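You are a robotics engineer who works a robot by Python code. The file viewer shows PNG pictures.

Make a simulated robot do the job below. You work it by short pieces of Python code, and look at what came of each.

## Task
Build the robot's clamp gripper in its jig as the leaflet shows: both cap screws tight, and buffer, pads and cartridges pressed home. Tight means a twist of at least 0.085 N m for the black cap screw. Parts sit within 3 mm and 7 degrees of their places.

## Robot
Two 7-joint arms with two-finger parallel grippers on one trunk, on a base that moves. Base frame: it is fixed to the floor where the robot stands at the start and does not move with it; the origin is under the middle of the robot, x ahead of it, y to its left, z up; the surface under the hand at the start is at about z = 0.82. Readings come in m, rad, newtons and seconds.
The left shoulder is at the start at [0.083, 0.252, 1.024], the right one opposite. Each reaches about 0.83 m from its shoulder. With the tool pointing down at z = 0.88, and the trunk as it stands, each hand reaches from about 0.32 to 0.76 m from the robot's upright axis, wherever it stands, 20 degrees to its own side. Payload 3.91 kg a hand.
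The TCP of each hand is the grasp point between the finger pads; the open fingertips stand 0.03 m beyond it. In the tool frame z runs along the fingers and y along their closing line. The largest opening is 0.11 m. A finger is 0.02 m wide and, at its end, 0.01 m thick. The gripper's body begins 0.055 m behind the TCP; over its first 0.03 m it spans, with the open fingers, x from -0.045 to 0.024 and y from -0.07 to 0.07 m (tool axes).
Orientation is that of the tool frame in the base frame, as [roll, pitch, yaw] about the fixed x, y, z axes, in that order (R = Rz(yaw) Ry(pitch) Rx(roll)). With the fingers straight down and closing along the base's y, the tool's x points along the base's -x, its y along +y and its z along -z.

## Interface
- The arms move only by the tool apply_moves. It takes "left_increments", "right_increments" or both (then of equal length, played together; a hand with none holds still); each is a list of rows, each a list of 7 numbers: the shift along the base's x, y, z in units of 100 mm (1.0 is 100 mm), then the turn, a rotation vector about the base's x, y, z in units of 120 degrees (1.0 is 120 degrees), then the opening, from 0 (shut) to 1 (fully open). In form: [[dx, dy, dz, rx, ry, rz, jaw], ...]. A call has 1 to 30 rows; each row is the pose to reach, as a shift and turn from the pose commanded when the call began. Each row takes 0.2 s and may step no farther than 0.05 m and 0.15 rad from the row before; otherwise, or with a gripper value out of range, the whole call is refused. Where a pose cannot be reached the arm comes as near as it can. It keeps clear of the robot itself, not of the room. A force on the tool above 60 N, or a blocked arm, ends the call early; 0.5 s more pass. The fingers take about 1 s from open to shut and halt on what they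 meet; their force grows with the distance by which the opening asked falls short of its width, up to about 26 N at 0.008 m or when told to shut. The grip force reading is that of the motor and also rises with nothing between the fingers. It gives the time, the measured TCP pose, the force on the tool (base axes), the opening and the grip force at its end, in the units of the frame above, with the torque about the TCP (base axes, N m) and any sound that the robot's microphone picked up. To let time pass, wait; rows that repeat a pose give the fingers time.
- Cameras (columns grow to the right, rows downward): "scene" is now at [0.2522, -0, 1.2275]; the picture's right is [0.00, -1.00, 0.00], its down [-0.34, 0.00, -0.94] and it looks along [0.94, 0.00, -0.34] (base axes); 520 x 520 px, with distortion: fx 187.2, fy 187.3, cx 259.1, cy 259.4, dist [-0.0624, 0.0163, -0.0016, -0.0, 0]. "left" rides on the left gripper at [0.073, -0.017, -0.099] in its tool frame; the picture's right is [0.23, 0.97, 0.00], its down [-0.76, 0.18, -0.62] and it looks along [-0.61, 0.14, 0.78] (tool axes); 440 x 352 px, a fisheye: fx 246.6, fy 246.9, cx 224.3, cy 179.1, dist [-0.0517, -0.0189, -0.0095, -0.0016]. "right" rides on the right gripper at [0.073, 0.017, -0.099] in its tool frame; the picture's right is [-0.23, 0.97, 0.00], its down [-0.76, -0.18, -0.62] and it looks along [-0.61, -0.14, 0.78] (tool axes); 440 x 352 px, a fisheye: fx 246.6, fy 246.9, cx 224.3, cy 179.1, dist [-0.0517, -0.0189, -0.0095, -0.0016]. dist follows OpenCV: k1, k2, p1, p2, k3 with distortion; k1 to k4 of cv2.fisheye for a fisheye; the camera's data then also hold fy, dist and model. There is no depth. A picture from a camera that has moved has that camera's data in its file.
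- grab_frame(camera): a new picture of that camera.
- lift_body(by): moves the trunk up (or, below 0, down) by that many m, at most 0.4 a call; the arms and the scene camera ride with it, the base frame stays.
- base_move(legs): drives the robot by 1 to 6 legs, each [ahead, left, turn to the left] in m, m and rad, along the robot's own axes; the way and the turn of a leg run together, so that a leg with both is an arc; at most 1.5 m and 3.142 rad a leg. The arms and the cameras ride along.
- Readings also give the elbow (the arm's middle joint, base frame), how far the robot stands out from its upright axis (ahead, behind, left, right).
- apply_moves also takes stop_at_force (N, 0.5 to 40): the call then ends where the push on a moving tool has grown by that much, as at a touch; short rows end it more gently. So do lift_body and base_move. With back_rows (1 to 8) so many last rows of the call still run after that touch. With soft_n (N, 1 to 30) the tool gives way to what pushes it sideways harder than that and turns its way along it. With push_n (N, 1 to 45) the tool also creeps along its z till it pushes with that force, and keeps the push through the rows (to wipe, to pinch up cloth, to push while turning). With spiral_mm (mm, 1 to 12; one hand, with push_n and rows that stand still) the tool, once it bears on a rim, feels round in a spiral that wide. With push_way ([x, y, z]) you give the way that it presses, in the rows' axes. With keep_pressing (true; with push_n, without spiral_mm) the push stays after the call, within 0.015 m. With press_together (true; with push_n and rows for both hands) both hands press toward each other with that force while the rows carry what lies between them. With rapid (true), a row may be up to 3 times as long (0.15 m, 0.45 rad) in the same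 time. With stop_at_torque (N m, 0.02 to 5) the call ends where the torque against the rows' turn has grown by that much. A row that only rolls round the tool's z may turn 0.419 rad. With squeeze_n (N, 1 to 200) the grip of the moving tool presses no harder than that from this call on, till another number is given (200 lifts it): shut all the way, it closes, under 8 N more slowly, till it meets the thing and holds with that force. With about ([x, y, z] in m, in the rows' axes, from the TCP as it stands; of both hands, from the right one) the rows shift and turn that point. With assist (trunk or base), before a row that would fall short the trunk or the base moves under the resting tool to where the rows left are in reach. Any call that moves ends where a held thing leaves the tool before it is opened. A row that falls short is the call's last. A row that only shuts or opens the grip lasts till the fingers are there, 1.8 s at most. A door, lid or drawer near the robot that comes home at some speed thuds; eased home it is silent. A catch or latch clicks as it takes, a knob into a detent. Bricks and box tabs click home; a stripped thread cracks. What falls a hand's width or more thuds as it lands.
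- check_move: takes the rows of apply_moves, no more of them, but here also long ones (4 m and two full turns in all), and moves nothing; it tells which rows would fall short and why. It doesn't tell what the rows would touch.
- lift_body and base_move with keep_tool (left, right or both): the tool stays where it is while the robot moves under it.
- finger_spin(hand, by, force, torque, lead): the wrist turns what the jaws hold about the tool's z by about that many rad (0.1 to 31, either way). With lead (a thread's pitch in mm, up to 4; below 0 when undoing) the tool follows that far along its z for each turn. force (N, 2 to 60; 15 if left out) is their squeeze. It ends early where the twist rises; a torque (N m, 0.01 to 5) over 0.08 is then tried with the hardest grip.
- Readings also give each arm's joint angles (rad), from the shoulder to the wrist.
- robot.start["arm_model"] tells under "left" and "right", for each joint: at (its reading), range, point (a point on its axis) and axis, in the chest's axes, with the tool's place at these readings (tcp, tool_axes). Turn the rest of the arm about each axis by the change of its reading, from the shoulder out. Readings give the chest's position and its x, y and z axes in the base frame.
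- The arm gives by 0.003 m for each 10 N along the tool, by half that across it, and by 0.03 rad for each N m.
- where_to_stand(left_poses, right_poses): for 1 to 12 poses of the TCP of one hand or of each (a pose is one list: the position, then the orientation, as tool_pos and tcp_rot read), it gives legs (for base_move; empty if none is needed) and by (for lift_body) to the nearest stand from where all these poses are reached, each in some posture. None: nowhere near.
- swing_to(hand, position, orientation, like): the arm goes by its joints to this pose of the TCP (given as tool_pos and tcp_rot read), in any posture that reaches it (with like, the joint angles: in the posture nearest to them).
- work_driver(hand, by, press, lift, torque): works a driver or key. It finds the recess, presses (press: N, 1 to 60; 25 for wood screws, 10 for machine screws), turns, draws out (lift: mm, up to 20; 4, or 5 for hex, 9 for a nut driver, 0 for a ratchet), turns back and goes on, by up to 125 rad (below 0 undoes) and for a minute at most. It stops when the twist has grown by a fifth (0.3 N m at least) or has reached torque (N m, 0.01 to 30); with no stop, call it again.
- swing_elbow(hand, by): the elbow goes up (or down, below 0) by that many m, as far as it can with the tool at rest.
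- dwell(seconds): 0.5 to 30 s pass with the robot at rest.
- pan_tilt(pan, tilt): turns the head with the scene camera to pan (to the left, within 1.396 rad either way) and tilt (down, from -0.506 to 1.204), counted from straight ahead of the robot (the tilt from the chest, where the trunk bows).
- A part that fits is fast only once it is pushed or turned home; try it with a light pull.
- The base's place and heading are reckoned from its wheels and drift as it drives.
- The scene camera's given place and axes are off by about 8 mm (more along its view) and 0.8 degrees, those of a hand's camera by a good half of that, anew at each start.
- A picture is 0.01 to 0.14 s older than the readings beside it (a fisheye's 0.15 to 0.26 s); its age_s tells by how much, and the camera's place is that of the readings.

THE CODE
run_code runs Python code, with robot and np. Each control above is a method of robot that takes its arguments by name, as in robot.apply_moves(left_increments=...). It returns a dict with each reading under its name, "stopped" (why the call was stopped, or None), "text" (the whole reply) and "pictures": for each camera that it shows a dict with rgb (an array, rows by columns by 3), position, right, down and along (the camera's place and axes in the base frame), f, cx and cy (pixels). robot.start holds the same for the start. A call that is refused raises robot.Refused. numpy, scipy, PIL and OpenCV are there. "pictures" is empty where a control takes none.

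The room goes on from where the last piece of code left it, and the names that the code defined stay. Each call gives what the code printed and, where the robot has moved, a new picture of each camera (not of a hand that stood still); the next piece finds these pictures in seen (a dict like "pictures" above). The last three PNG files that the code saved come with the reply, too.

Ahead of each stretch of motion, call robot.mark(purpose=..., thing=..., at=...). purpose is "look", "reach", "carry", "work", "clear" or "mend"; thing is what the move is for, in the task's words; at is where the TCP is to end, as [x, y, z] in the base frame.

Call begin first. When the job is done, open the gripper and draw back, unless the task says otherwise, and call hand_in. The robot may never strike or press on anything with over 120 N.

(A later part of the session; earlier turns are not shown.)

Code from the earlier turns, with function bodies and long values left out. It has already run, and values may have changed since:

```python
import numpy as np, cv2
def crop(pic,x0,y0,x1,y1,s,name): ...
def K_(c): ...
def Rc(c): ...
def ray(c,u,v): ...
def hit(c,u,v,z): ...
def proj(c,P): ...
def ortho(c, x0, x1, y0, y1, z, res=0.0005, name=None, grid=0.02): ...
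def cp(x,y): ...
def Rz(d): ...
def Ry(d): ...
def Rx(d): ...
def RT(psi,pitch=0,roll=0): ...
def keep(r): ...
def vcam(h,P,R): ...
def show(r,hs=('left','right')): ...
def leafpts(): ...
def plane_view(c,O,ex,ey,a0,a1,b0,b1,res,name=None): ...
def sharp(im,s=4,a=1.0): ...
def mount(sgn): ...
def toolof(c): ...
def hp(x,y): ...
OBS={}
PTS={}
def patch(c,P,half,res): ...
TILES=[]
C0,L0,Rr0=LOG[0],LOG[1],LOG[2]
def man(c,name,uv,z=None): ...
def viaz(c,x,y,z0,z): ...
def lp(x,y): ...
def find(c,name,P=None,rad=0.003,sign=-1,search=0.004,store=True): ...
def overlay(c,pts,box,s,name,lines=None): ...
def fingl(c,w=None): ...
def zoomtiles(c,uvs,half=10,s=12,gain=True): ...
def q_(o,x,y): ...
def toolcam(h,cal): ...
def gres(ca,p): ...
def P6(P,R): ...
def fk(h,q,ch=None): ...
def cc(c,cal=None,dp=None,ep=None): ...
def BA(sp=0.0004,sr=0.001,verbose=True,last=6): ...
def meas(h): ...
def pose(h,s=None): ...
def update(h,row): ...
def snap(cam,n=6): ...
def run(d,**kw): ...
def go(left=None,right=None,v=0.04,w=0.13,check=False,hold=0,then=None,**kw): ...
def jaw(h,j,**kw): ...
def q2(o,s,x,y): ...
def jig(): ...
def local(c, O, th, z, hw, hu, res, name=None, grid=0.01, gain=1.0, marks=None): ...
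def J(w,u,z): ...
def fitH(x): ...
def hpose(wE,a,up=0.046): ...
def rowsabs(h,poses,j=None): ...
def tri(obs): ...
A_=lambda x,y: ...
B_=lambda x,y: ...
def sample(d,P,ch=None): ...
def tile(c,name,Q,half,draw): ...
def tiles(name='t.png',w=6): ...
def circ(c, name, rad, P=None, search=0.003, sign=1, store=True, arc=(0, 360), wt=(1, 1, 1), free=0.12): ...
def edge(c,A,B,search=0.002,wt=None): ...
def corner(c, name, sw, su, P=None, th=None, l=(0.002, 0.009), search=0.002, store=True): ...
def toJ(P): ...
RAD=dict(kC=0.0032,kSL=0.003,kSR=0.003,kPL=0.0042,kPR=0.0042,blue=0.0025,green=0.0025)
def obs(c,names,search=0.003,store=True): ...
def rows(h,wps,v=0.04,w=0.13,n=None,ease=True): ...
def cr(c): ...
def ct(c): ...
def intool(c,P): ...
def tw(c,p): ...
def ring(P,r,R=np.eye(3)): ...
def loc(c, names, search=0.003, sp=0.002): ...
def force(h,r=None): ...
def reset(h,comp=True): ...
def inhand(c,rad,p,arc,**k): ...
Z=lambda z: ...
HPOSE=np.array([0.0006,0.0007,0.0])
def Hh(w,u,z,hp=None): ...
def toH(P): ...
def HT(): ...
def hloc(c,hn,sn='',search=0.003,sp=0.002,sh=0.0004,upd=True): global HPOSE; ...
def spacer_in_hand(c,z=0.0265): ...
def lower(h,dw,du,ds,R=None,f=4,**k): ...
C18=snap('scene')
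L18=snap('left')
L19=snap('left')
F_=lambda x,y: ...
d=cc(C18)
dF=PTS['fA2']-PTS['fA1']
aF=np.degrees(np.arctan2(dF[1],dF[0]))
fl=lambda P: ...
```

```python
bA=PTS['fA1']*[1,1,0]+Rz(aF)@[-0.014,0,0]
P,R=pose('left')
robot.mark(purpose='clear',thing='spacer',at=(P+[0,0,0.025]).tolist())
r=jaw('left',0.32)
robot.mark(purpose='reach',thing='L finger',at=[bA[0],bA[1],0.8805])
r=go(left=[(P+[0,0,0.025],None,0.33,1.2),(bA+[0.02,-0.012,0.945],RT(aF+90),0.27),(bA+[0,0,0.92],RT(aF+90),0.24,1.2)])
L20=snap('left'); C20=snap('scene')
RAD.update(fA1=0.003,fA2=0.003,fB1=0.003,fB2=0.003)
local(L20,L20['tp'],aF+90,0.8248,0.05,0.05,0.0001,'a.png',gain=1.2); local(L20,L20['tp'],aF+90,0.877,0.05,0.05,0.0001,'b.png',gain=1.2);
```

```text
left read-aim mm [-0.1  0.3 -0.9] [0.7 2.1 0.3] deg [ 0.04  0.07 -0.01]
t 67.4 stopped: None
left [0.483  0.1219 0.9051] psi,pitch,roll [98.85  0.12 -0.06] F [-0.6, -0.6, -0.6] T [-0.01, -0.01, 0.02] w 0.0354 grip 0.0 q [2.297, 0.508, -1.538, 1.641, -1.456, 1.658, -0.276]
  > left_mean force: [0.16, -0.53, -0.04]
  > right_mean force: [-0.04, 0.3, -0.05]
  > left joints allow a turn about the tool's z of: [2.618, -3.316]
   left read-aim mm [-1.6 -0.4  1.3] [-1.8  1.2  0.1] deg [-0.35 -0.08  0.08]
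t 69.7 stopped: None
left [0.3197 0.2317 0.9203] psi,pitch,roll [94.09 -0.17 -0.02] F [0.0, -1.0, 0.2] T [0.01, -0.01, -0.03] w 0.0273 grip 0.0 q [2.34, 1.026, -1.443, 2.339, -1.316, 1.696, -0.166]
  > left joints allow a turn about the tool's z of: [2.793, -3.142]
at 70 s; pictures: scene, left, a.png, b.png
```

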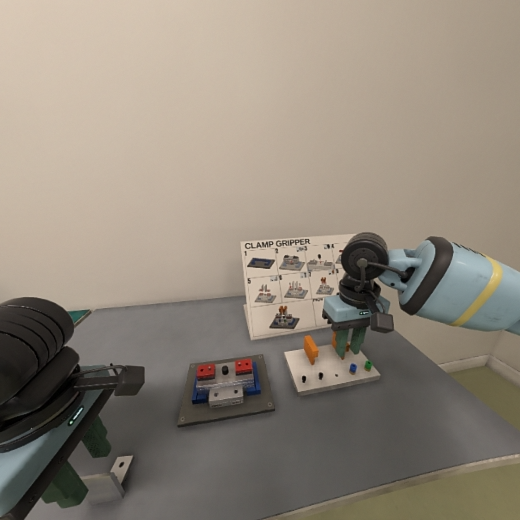

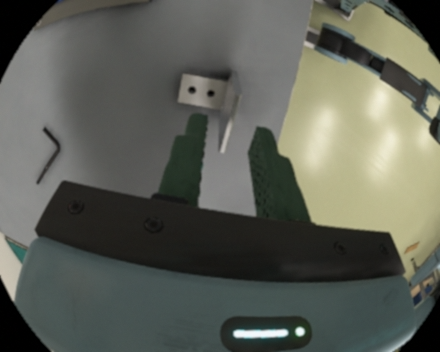

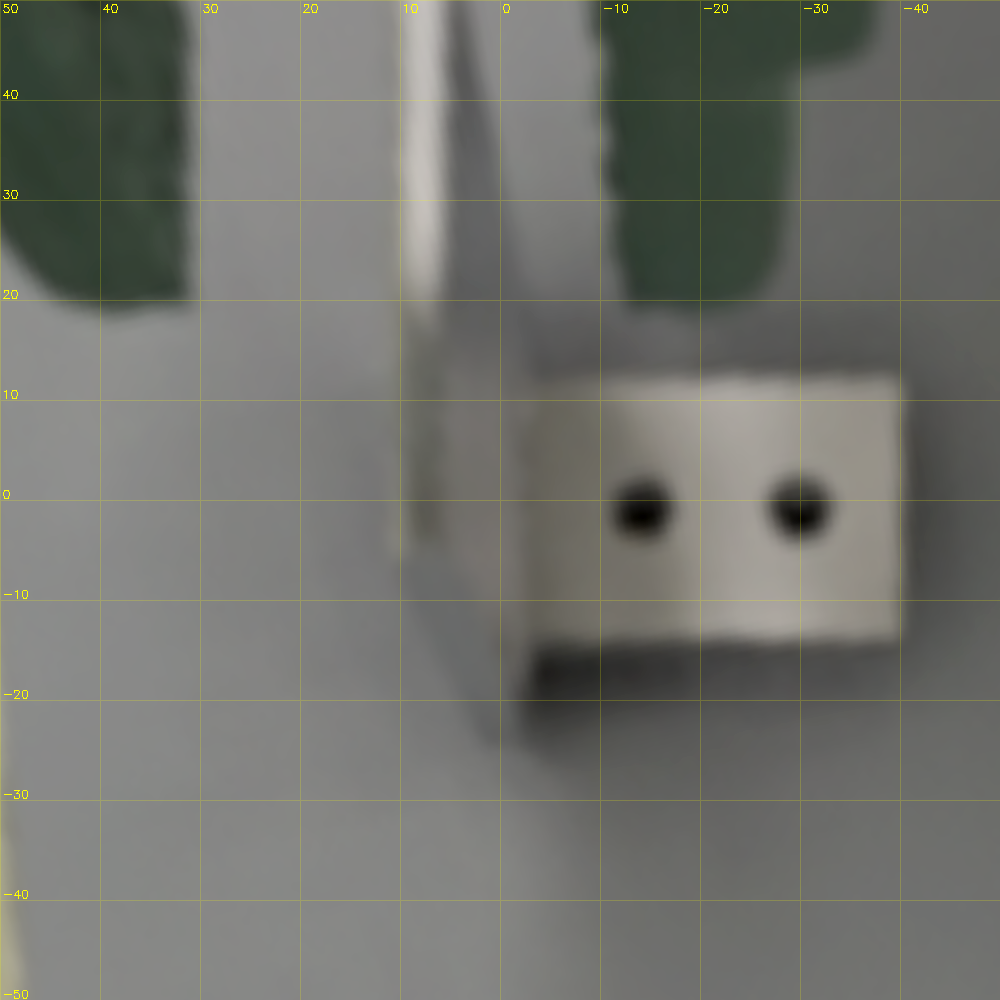

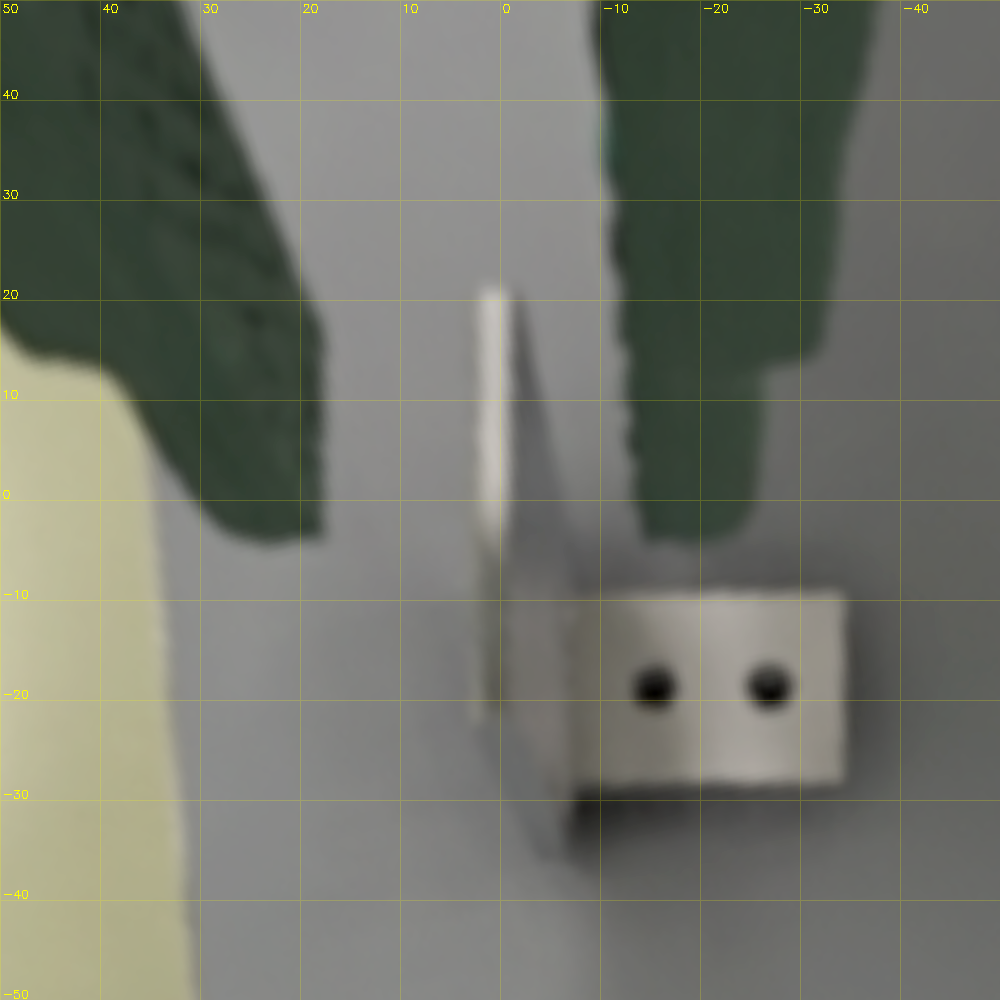

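```python
obs(L20,'fA1 fA2'); q=[intool(L20,hit(cc(L20),*OBS[(L20['id'],n)],0.8248)) for n in('fA1','fA2')]; print(q); TILES.clear()
P,R=pose('left'); g=P+R@[0.0009,0.0001,0.0398]
Rg=RT(aF+90.1)
r=run({'left':rowsabs('left',[(P+(g-P)*0.25,Rg,0.24),(P+(g-P)*0.65,Rg,0.22),(P+(g-P)*0.93,Rg,0.19),(g,Rg,0.15),(g,Rg,0.0)])})
tg=Hh(0,-18,126)
robot.mark(purpose='carry',thing='L finger',at=Hh(0,-18,115.5).tolist())
r=go(left=[(g+[0.003,-0.002,0.03],None,None,1.2),([0.39,0.17,0.965],RT(60),None),(tg+[-0.006,0.008,0.02],RT(HT()+3),None),(tg,RT(HT()),None,1.3)])
L21=snap('left'); C21=snap('scene')
crop(L21,110,20,340,220,5,'a.png')
```

```text
57 left {'fA1': [-0.5, -0.5], 'fA2': [-0.8, -0.3]}
[array([ 0.00063051, -0.01429399,  0.09554671]), array([ 0.00047421, -0.02987538,  0.09555278])]
   left read-aim mm [-1.9 -0.9  1.3] [-1.4 -0.7 -0.5] deg [0.13 0.03 0.  ]
t 71.3 stopped: None
left [0.3191 0.2304 0.8807] psi,pitch,roll [94.15  0.05  0.01] F [0.5, -0.5, 0.4] T [0.01, -0.01, -0.01] w 0.0042 grip 26.2 q [2.251, 1.03, -1.491, 2.37, -1.435, 1.646, -0.152]
  > left joints allow a turn about the tool's z of: [2.793, -3.142]
   left read-aim mm [ 2.6 -1.   0.4] [ 1.8 -0.2 -0.1] deg [ 0.33 -0.04  0.05]
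t 74.9 stopped: None
left [0.4931 0.0641 0.9535] psi,pitch,roll [9.15 0.04 0.15] F [0.7, 0.3, -1.3] T [-0.01, -0.02, -0.02] w 0.0042 grip 25.8 q [2.337, 0.316, -1.457, 1.454, -1.433, 1.758, -1.82]
  > left joints allow a turn about the tool's z of: [1.047, -4.887]
at 75 s; pictures: scene, left, a.png
```

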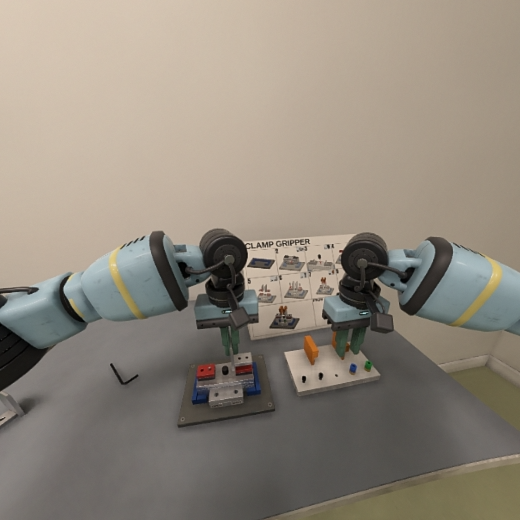

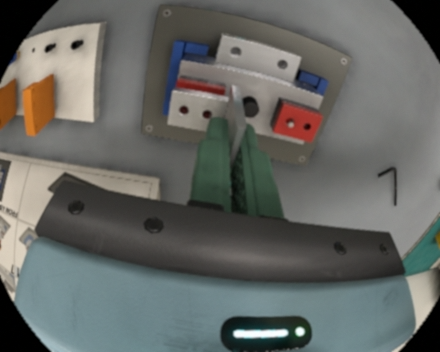

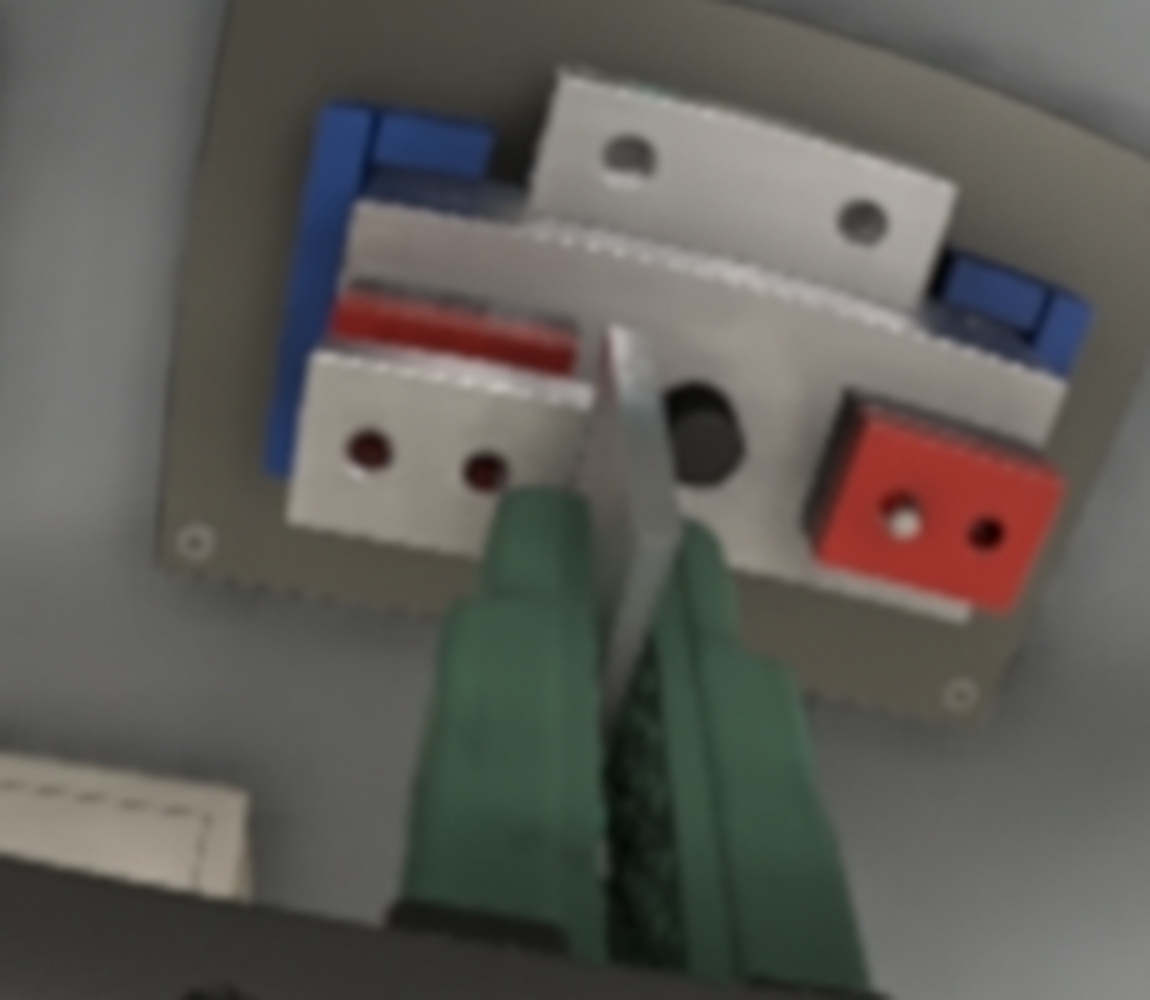

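```python
obs(L21,'jFL jFR jBL jBR tFL tBL'); obs(C21,'jFL jFR jBR tFL tFR')
BA(sp=0.001,sr=0.002,verbose=('j',),last=2); JO,JT=jig(); print(JO,JT)
hloc(C21,'PL PR QL QR','jFL jFR jBR',upd=False)
hloc(L21,'PL PR QL QR FL FR NL','jFL jFR jBL jBR')
for y in(-0.014,-0.030):
    q=inhand(L21,0.003,[0,y,0.0558],(0,360)); print(q,toH(tw(L21,q/1000)).round(2))
    Q=find(C21,'x',tw(L21,q/1000),store=False); T,er=tri([(L21,proj(cc(L21),tw(L21,q/1000))[0]),(C21,proj(cc(C21),Q)[0])]); print('   tri',toH(T).round(2),er)
print('left spacer hole',toH(circ(L21,'s',0.003,Hh(0,48,52),store=False)))
tiles()
```

```text
59 left {'jFL': [-0.5, -0.9], 'jFR': [-0.6, -1.1], 'jBL': [-0.3, -1.7], 'jBR': [-0.3, -1.4], 'tFL': [-0.7, -1.3], 'tBL': [-0.3, -1.5]}
60 scene {'jFL': [-0.3, -0.1], 'jFR': [-0.3, -0.4], 'jBR': [0.1, -0.8], 'tFL': [-0.4, -0.4], 'tFR': [-0.4, -0.4]}
left [-2.9  3.2  4.1 -6.5  5.2 -0.8  1.4  1.4 -0.6] +- [0.2 0.8 1.1 2.3 2.4 1.  1.6 1.9 2. ]
right [-2.2 -0.8 -0.5 -1.3  3.2  4.3  0.4  1.6  0.3] +- [0.2 0.8 1.2 2.4 2.4 1.  1.5 2.2 2. ]
scene [  1.1  -4.5   2.1  -1.2 -10.3  18.9  -0.1  -1.6   0. ] +- [1.1 1.5 1.5 3.4 2.  1.9 2.1 1.4 2.2]
{0: array([1.1, 1.2, 0.6]), 1: array([1.7, 0. , 0.5]), 2: array([0., 0., 0.])}
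jFL [0.4147 0.1564 0.8278] [0.5 0.6 1.4]
jFR [ 0.4423 -0.0132  0.8278] [0.5 0.5 1.4]
jBL [0.5351 0.1758 0.8277] [0.6 0.6 1.4]
jBR [0.5627 0.0062 0.8278] [0.6 0.6 1.4]
jgT [0.0096 0.0554 0.0304] [0.1 0.3 1.3]
jgS1 [ 0.0234  0.0452 -0.0628] [0.4 0.4 1.3]
jgS2 [ 0.0234  0.0247 -0.0629] [0.4 0.2 1.3]
59 left [ 0.   0.5 -0.2  1.  -0.1  1.1] {'jFL': 0.14, 'jFR': 0.07, 'jBL': 0.28, 'jBR': 0.07, 'tFL': 0.05, 'tBL': 0.07}
60 scene [ 0.2  0.  -0.2 -0.1  0.1  0.1] {'jFL': 0.1, 'jFR': 0.03, 'jBR': 0.18, 'tFL': 0.04, 'tFR': 0.03}
cost 62.05034459573842
[0.48872458 0.08132595 0.82777642] 9.246211283894677
60 scene dp [ 0.5 -0.  -0.6  0.   0.1  0.1] housing [ 0.3  0.3 -4.9] res {'PL': 0.2, 'PR': 0.06, 'QL': 0.09, 'QR': 0.12, 'jFL': 0.09, 'jFR': 0.05, 'jBR': 0.13}
59 left dp [-0.1  0.5 -0.3  0.9 -0.6  1.1] housing [ 0.4  0.6 -1.6] res {'PL': 0.16, 'PR': 0.62, 'QL': 0.11, 'QR': 0.28, 'FL': 0.17, 'FR': 0.14, 'NL': 0.23, 'jFL': 0.1, 'jFR': 0.08, 'jBL': 0.33, 'jBR': 0.08}
  TCP in housing [  1.1 -17.6 125.8] tip [  1.2 -17.5  93.3] yaw,tilt [ 0.07 -0.09  0.19]
[ -1.03 -14.53  55.8 ] [  2.26 -31.97  69.96]
   tri [  2.18 -32.27  70.08] [0.3, 0.3]
[ -0.98 -30.44  55.8 ] [  2.23 -47.88  69.91]
   tri [  2.51 -48.3   69.39] [0.39, 0.39]
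left spacer hole [ 0.46384815 48.44343303 52.        ]
at 75 s; pictures: t.png
```

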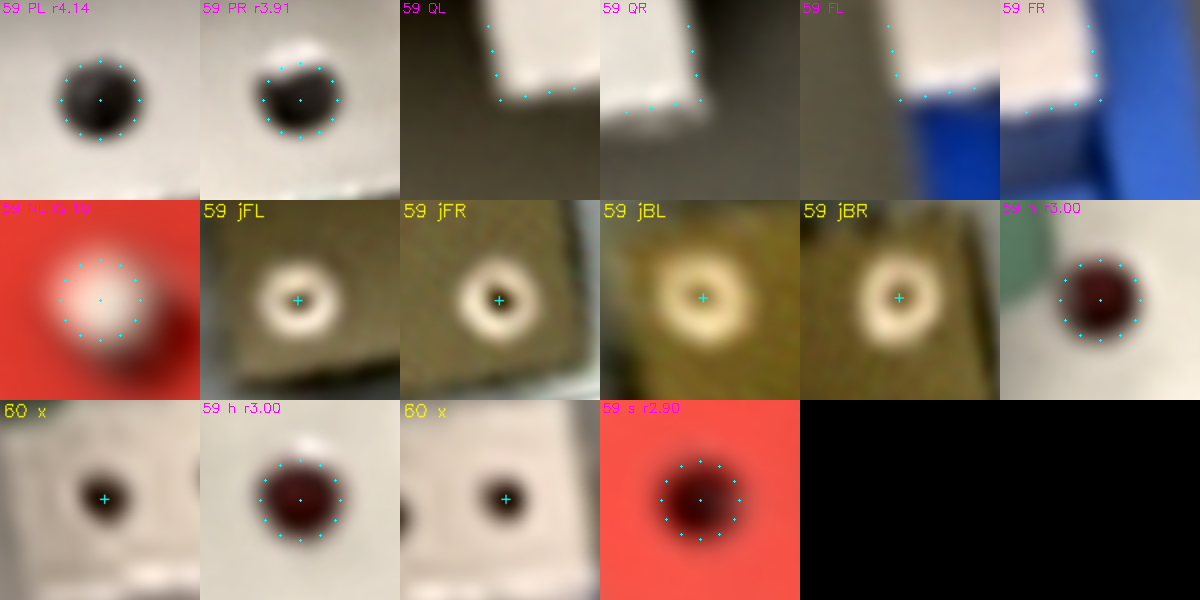

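```python
r=lower('left',-2.1,0,[0.5,1.5,3.5,6,8.5,10.5,12,12.5],RT(HT()))
L22=snap('left'); hloc(L22,'PL QL QR FL FR NL','jFL jFR jBL jBR')
for y in(-0.0145,-0.0305):
    q=inhand(L22,0.003,[-0.001,y,0.0558],(0,360)); print(q,toH(tw(L22,q/1000)).round(2))
TILES.clear(); crop(L22,110,20,340,220,5,'a.png')
```

```text
t 77.2 stopped: stopped in row 8 (left hand): the force on the tool changed by as much as was asked; the commanded pose now lies on the row's line, as far along as the tool got
left [0.4913 0.0643 0.9427] psi,pitch,roll [ 9.37  0.25 -0.37] F [0.8, 0.0, -0.6] T [0.03, -0.03, 0.0] w 0.0042 grip 25.2 q [2.318, 0.332, -1.459, 1.489, -1.447, 1.733, -1.805]
  > left joints allow a turn about the tool's z of: [1.047, -4.887]
  > stopped in row 8 (left hand): the force on the tool changed by as much as was asked; the commanded pose now lies on the row's line, as far along as the tool got
  went down 10.8
61 left dp [-0.7  0.4 -0.3 -0.1 -0.  -0.1] housing [0.5 0.6 0.1] res {'PL': 0.23, 'QL': 0.2, 'QR': 0.18, 'FL': 0.22, 'FR': 0.07, 'NL': 0.17, 'jFL': 0.15, 'jFR': 0.04, 'jBL': 0.14, 'jBR': 0.02}
  TCP in housing [ -1.3 -17.3 115. ] tip [ -1.2 -17.6  82.5] yaw,tilt [ 0.11 -0.25 -0.38]
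[ -1.   -14.49  55.8 ] [ -0.07 -32.2   59.28]
[ -0.98 -30.46  55.8 ] [ -0.06 -48.17  59.39]
at 77 s; pictures: scene, left, a.png
```

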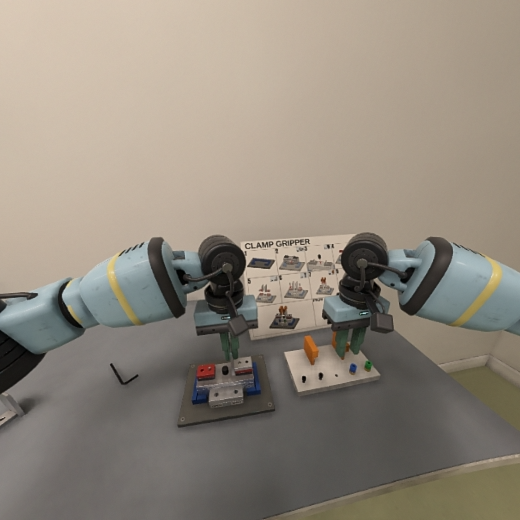

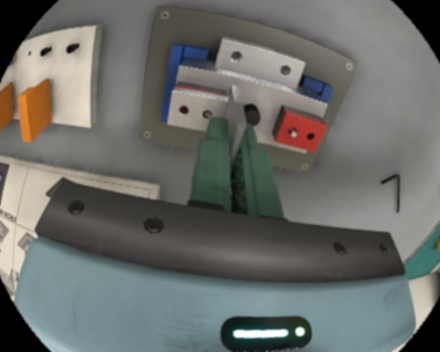

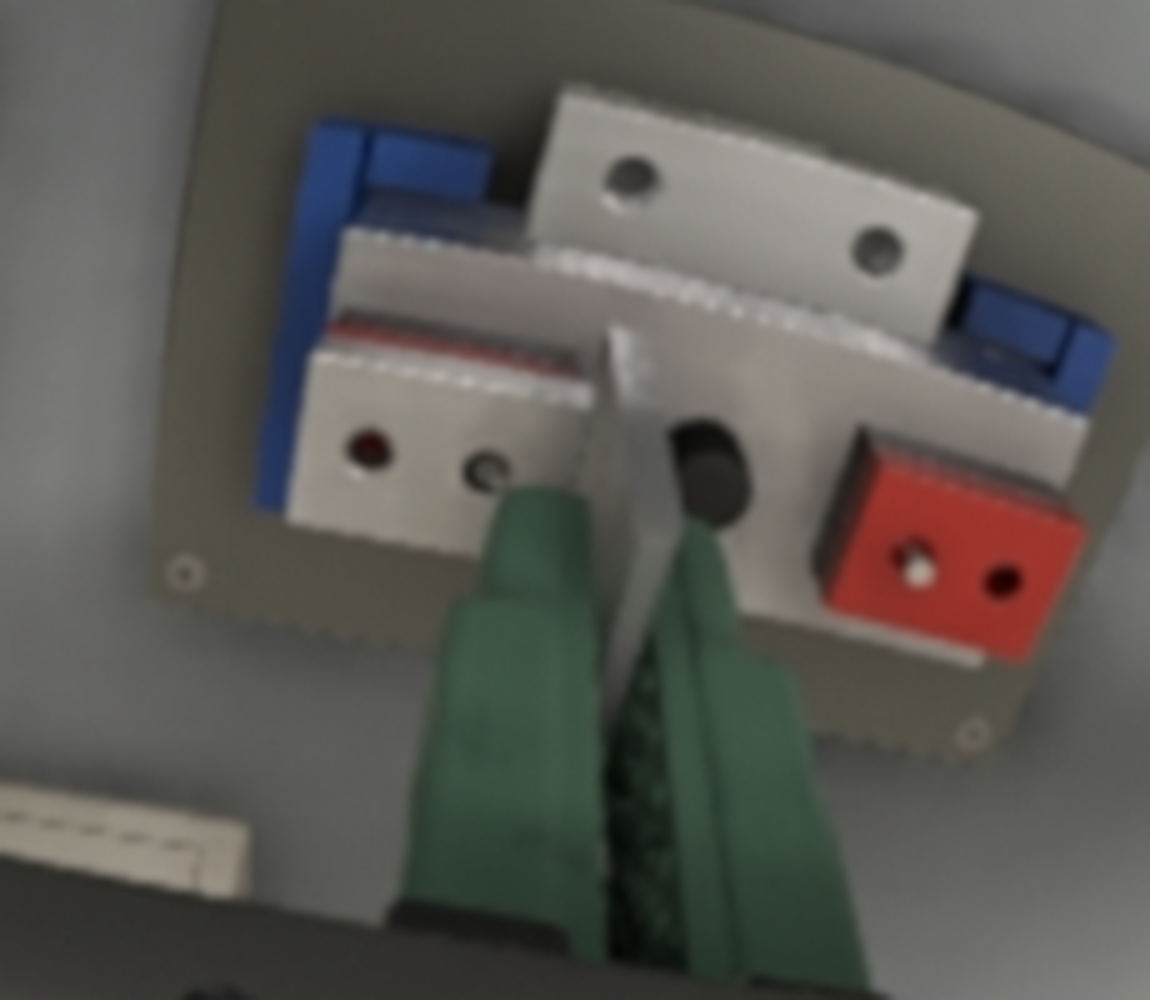

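```python
for n in('fB1','fB2'): PTS[n]=hit(cc(L0),*OBS[(1,n)],0.8248)
dF=PTS['fB2']-PTS['fB1']; aF=np.degrees(np.arctan2(dF[1],dF[0])); bB=PTS['fB1']*[1,1,0]+Rz(aF)@[-0.0145,0,0]; print(aF,bB)
P,R=pose('left')
robot.mark(purpose='clear',thing='L finger',at=(P+[0,0,0.04]).tolist())
r=jaw('left',0.17)
robot.mark(purpose='reach',thing='L finger',at=[bB[0],bB[1],0.8805])
r=go(left=[(P+[0,0,0.042],None,0.19,1.8),(P+[-0.004,0.06,0.06],RT(18),0.22),(bB+[0.002,-0.02,0.95],RT(aF-92),0.27),(bB+[0,0,0.92],RT(aF-90),0.26,1.3)])
L23=snap('left'); C23=snap('scene')
obs(L23,'fB1 fB2',0.006); q=[intool(L23,hit(cc(L23),*OBS[(L23['id'],n)],0.8248)) for n in('fB1','fB2')]; print(q); TILES.clear()
local(L23,L23['tp'],aF-90,0.8248,0.05,0.05,0.0001,'a.png',gain=1.2); local(L23,L23['tp'],aF-90,0.877,0.05,0.05,0.0001,'b.png',gain=1.2); crop(C23,175,335,280,430,10,'c.png')
```

```text
162.95984552735234 [0.43292124 0.5153375  0.        ]
   left read-aim mm [-1.  -1.4  0.4] [-0.5  0.7 -1.2] deg [0.09 0.56 0.05]
t 77.8 stopped: None
left [0.491  0.0641 0.9425] psi,pitch,roll [ 9.39  0.01 -0.29] F [0.1, -0.5, 0.3] T [-0.02, 0.0, -0.03] w 0.0182 grip 0.0 q [2.316, 0.326, -1.459, 1.478, -1.442, 1.738, -1.81]
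  > left_mean force: [0.25, 0.24, 0.33]
  > right_mean force: [0.26, -0.18, -0.24]
  > left joints allow a turn about the tool's z of: [1.047, -4.887]
   left read-aim mm [-1.  -1.  -0.3] [-0.7 -0.8 -0.8] deg [ 0.15  0.26 -0.24]
t 81.4 stopped: None
left [0.4325 0.5149 0.9197] psi,pitch,roll [72.85  0.03  0.14] F [-0.2, 0.4, 0.5] T [-0.02, 0.01, 0.03] w 0.0284 grip 0.0 q [2.41, 1.319, -1.62, 1.588, -1.508, 1.759, -1.6]
  > left joints allow a turn about the tool's z of: [1.396, -4.538]
62 left {'fB1': [0.2, -0.1], 'fB2': [0.2, -0.1]}
[array([-0.00048272,  0.01380177,  0.09496854]), array([-0.00039496,  0.02971361,  0.09500748])]
at 81 s; pictures: scene, left, a.png, b.png, c.png
```

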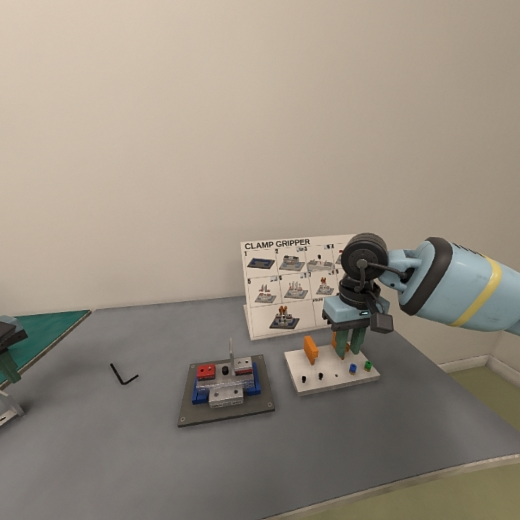

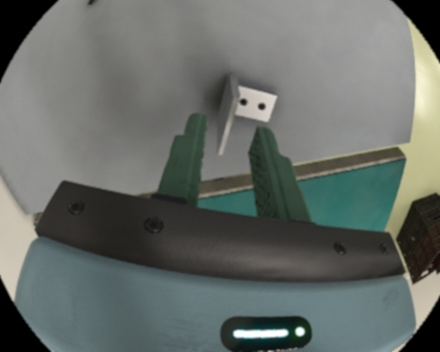

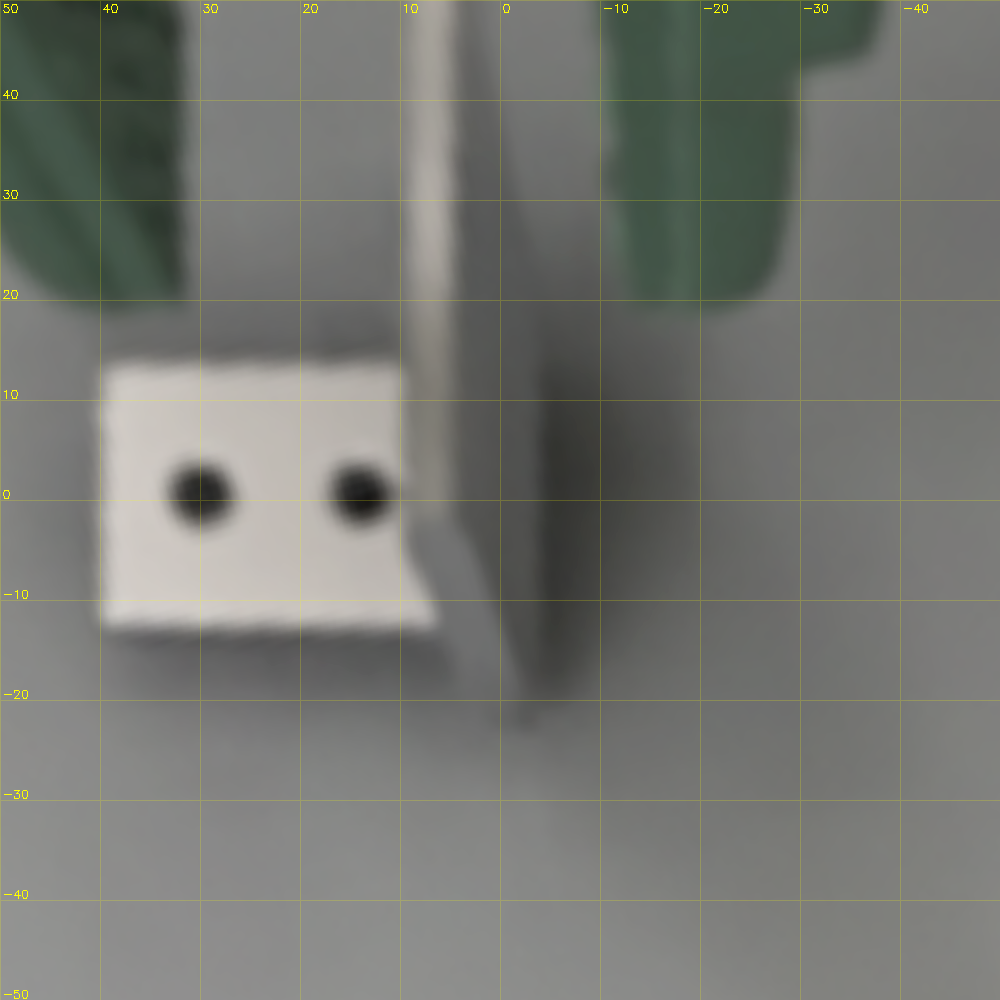

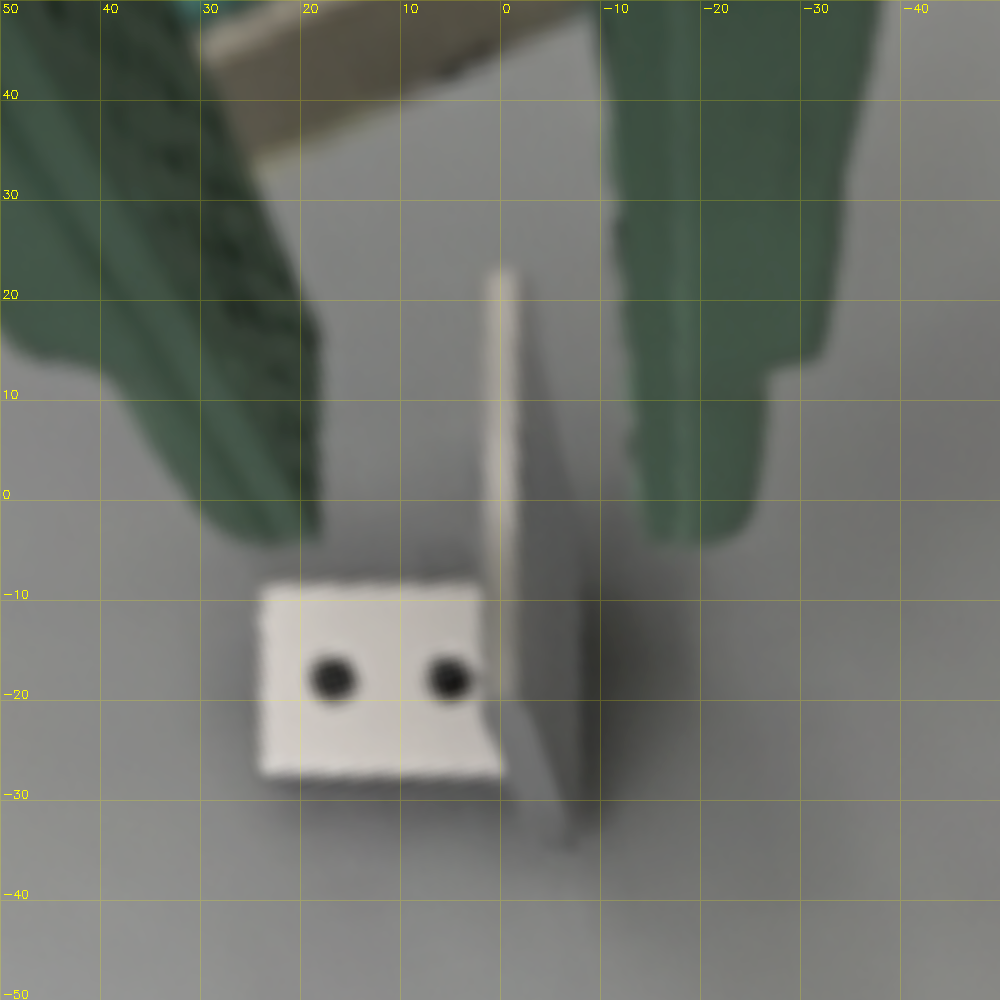

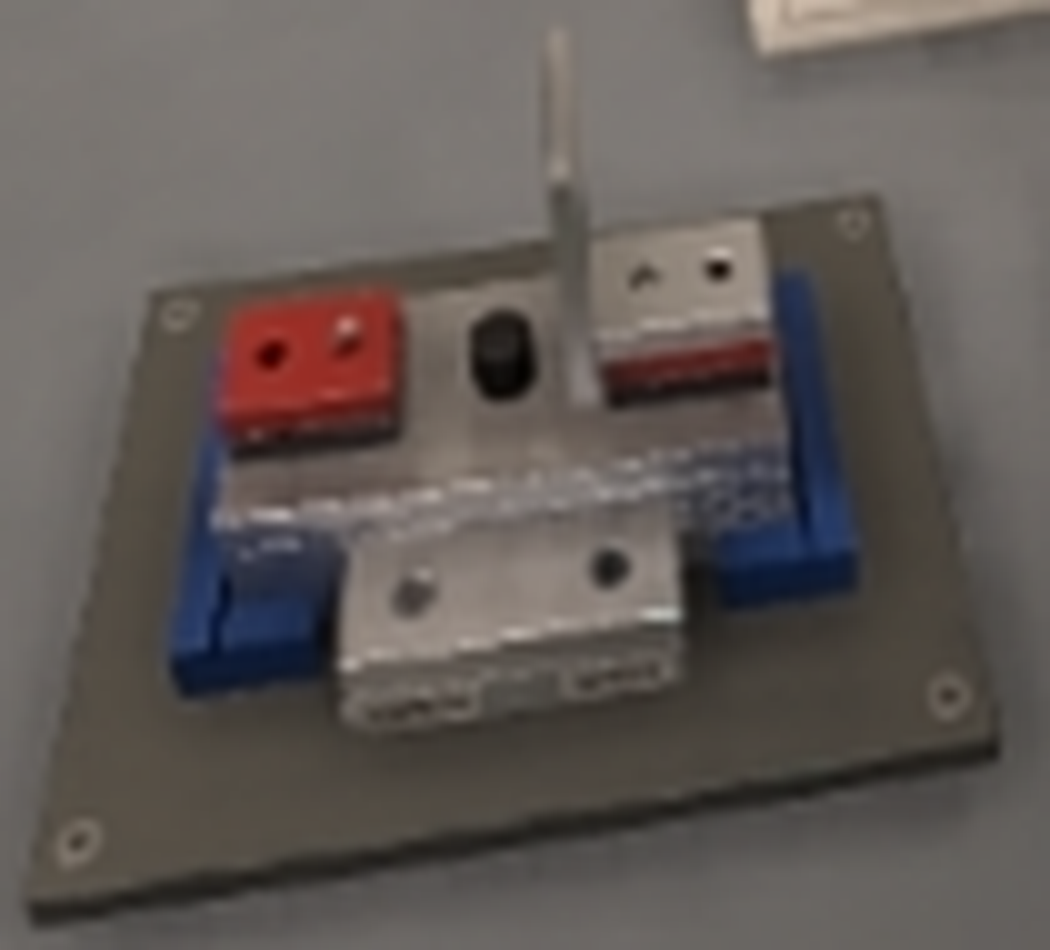

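```python
P,R=pose('left'); g=P+R@[-0.0005,-0.0005,0.0392]; Rg=RT(72.7)
r=run({'left':rowsabs('left',[(P+(g-P)*0.25,Rg,0.24),(P+(g-P)*0.65,Rg,0.22),(P+(g-P)*0.93,Rg,0.19),(g,Rg,0.15),(g,Rg,0.0)])})
tg=Hh(0,17.6,126)
robot.mark(purpose='carry',thing='L finger',at=Hh(0,17.6,115).tolist())
r=go(left=[(g+[0.001,-0.004,0.03],None,None,1.2),([0.455,0.33,0.972],RT(42),None),(tg+[-0.002,0.014,0.02],RT(HT()+2),None),(tg,RT(HT()),None,1.3)])
L24=snap('left'); C24=snap('scene')
hloc(L24,'PL PR QL QR FL FR','jFL jFR jBR')
for y in(0.0145,0.0305):
    q=inhand(L24,0.003,[0,y,0.0558],(0,360)); print(q,toH(tw(L24,q/1000)).round(2))
    Q=find(C24,'x',tw(L24,q/1000),store=False); T,er=tri([(L24,proj(cc(L24),tw(L24,q/1000))[0]),(C24,proj(cc(C24),Q)[0])]); print('   tri',toH(T).round(2),er)
tiles(); crop(L24,110,20,340,220,5,'a.png')
```

```text
left read-aim mm [ 0.8 -1.5  2.5] [ 0.3 -0.3  1.3] deg [-0.11  0.36 -0.04]
t 83.1 stopped: None
left [0.4332 0.515  0.8812] psi,pitch,roll [72.69 -0.08  0.11] F [0.7, 0.1, 0.4] T [0.05, 0.01, -0.01] w 0.0047 grip 26.1 q [2.335, 1.332, -1.637, 1.602, -1.524, 1.67, -1.6]
  > left joints allow a turn about the tool's z of: [1.396, -4.538]
   left read-aim mm [-0.5 -0.4  1. ] [-0.8  0.3 -0.4] deg [0.21 0.27 0.  ]
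t 86.6 stopped: None
left [0.486  0.0994 0.9535] psi,pitch,roll [ 9.25 -0.11  0.11] F [-0.4, -0.5, -0.6] T [0.0, 0.0, 0.03] w 0.0047 grip 25.5 q [2.393, 0.424, -1.532, 1.545, -1.367, 1.71, -1.843]
  > left joints allow a turn about the tool's z of: [1.047, -5.061]
64 left dp [-0.2 -0.1  0.6 -0.3  0.2  1.6] housing [0.4 0.6 0.1] res {'PL': 0.43, 'PR': 0.6, 'QL': 0.14, 'QR': 0.24, 'FL': 0.17, 'FR': 0.19, 'jFL': 0.05, 'jFR': 0.18, 'jBR': 0.17}
  TCP in housing [ -0.5  17.7 126.7] tip [-0.5 17.7 94.2] yaw,tilt [0.09 0.12 0.1 ]
[ 0.09 14.9  55.8 ] [-0.7  32.68 70.89]
   tri [-0.59 32.38 70.51] [0.38, 0.38]
[-0.01 30.21 55.8 ] [-0.62 47.99 70.92]
   tri [ 0.16 48.61 69.15] [0.05, 0.05]
at 87 s; pictures: scene, left, t.png, a.png
```

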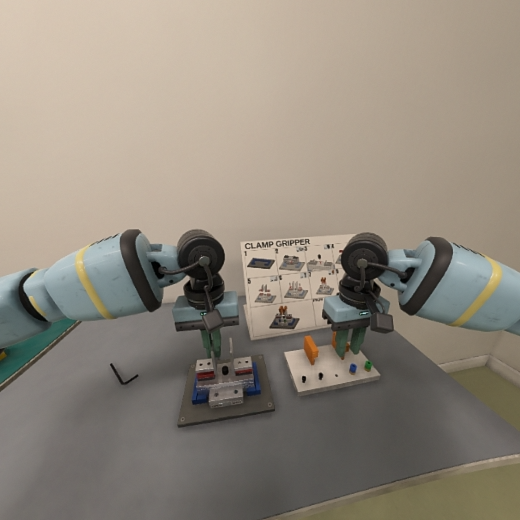

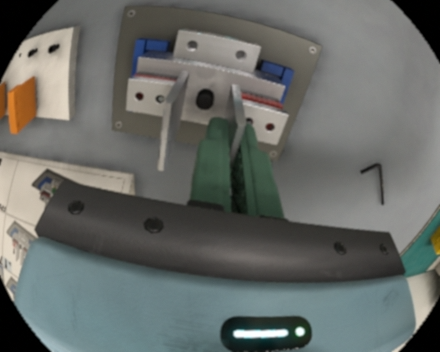

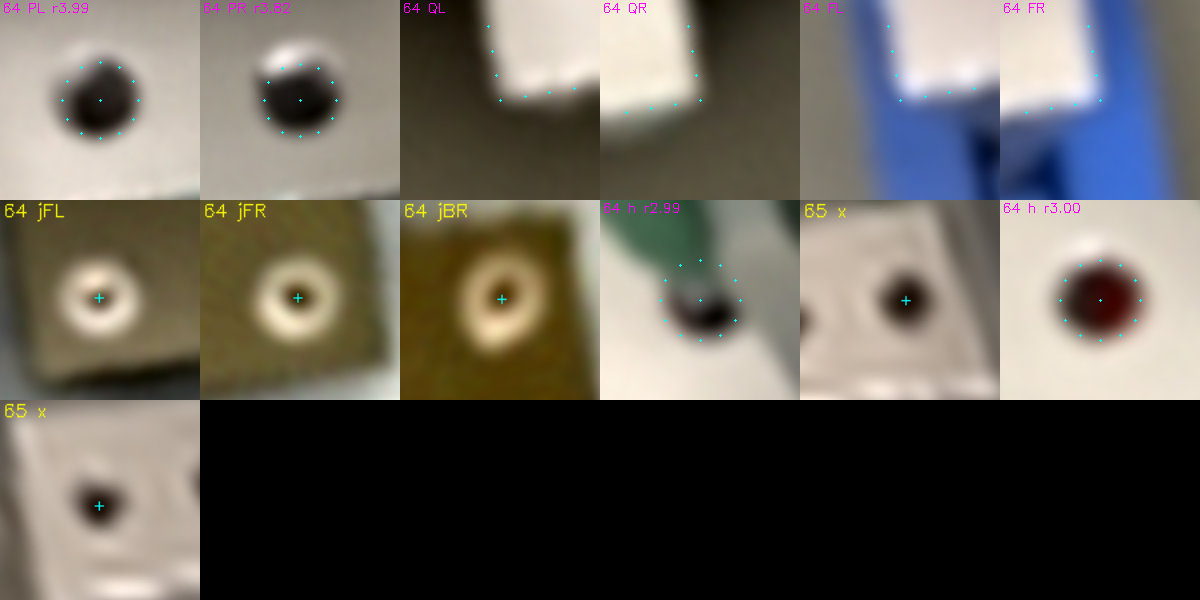

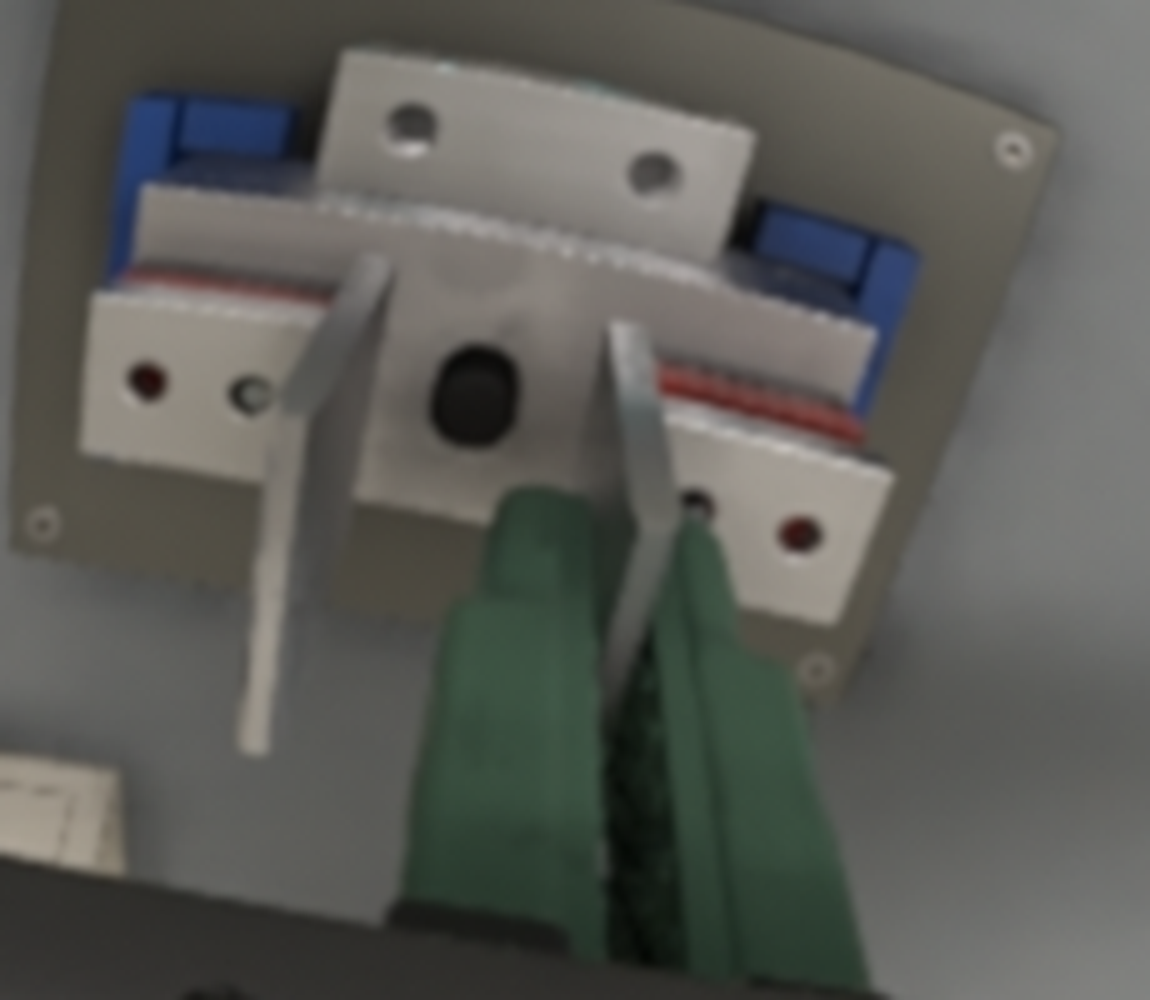

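```python
r=lower('left',0.35,-0.2,[1,2.5,4.5,7,9.5,11.5,13,13.5],RT(HT()))
L25=snap('left'); hloc(L25,'QL QR FL FR','jFL jFR jBR')
q=inhand(L25,0.003,[0,0.0305,0.0564],(0,360)); print(q,toH(tw(L25,q/1000)).round(2))
print('right hole',toH(circ(L25,'s',0.003,Hh(0,-48,59.6),store=False)))
TILES.clear(); crop(L25,110,20,340,220,5,'a.png')
```

```text
t 88.7 stopped: stopped in row 8 (left hand): the force on the tool changed by as much as was asked; the commanded pose now lies on the row's line, as far along as the tool got
left [0.4862 0.0991 0.9439] psi,pitch,roll [9.29 0.11 0.14] F [-0.1, -0.5, 0.9] T [0.02, -0.02, -0.02] w 0.0047 grip 25.8 q [2.377, 0.429, -1.538, 1.559, -1.386, 1.693, -1.836]
  > left joints allow a turn about the tool's z of: [1.047, -5.061]
  > stopped in row 8 (left hand): the force on the tool changed by as much as was asked; the commanded pose now lies on the row's line, as far along as the tool got
  went down 9.6
66 left dp [ 0.2 -0.4  0.4 -0.   0.7 -0.2] housing [0.5 0.5 0.6] res {'QL': 0.12, 'QR': 0.11, 'FL': 0.02, 'FR': 0.02, 'jFL': 0.14, 'jFR': 0.19, 'jBR': 0.2}
  TCP in housing [ -0.1  17.  116.9] tip [-0.  17.1 84.4] yaw,tilt [-0.   -0.07  0.14]
[-0.29 30.41 56.4 ] [ 0.28 47.53 60.53]
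right hole [ -0.12671811 -48.16600923  59.6       ]
at 89 s; pictures: scene, left, a.png
```

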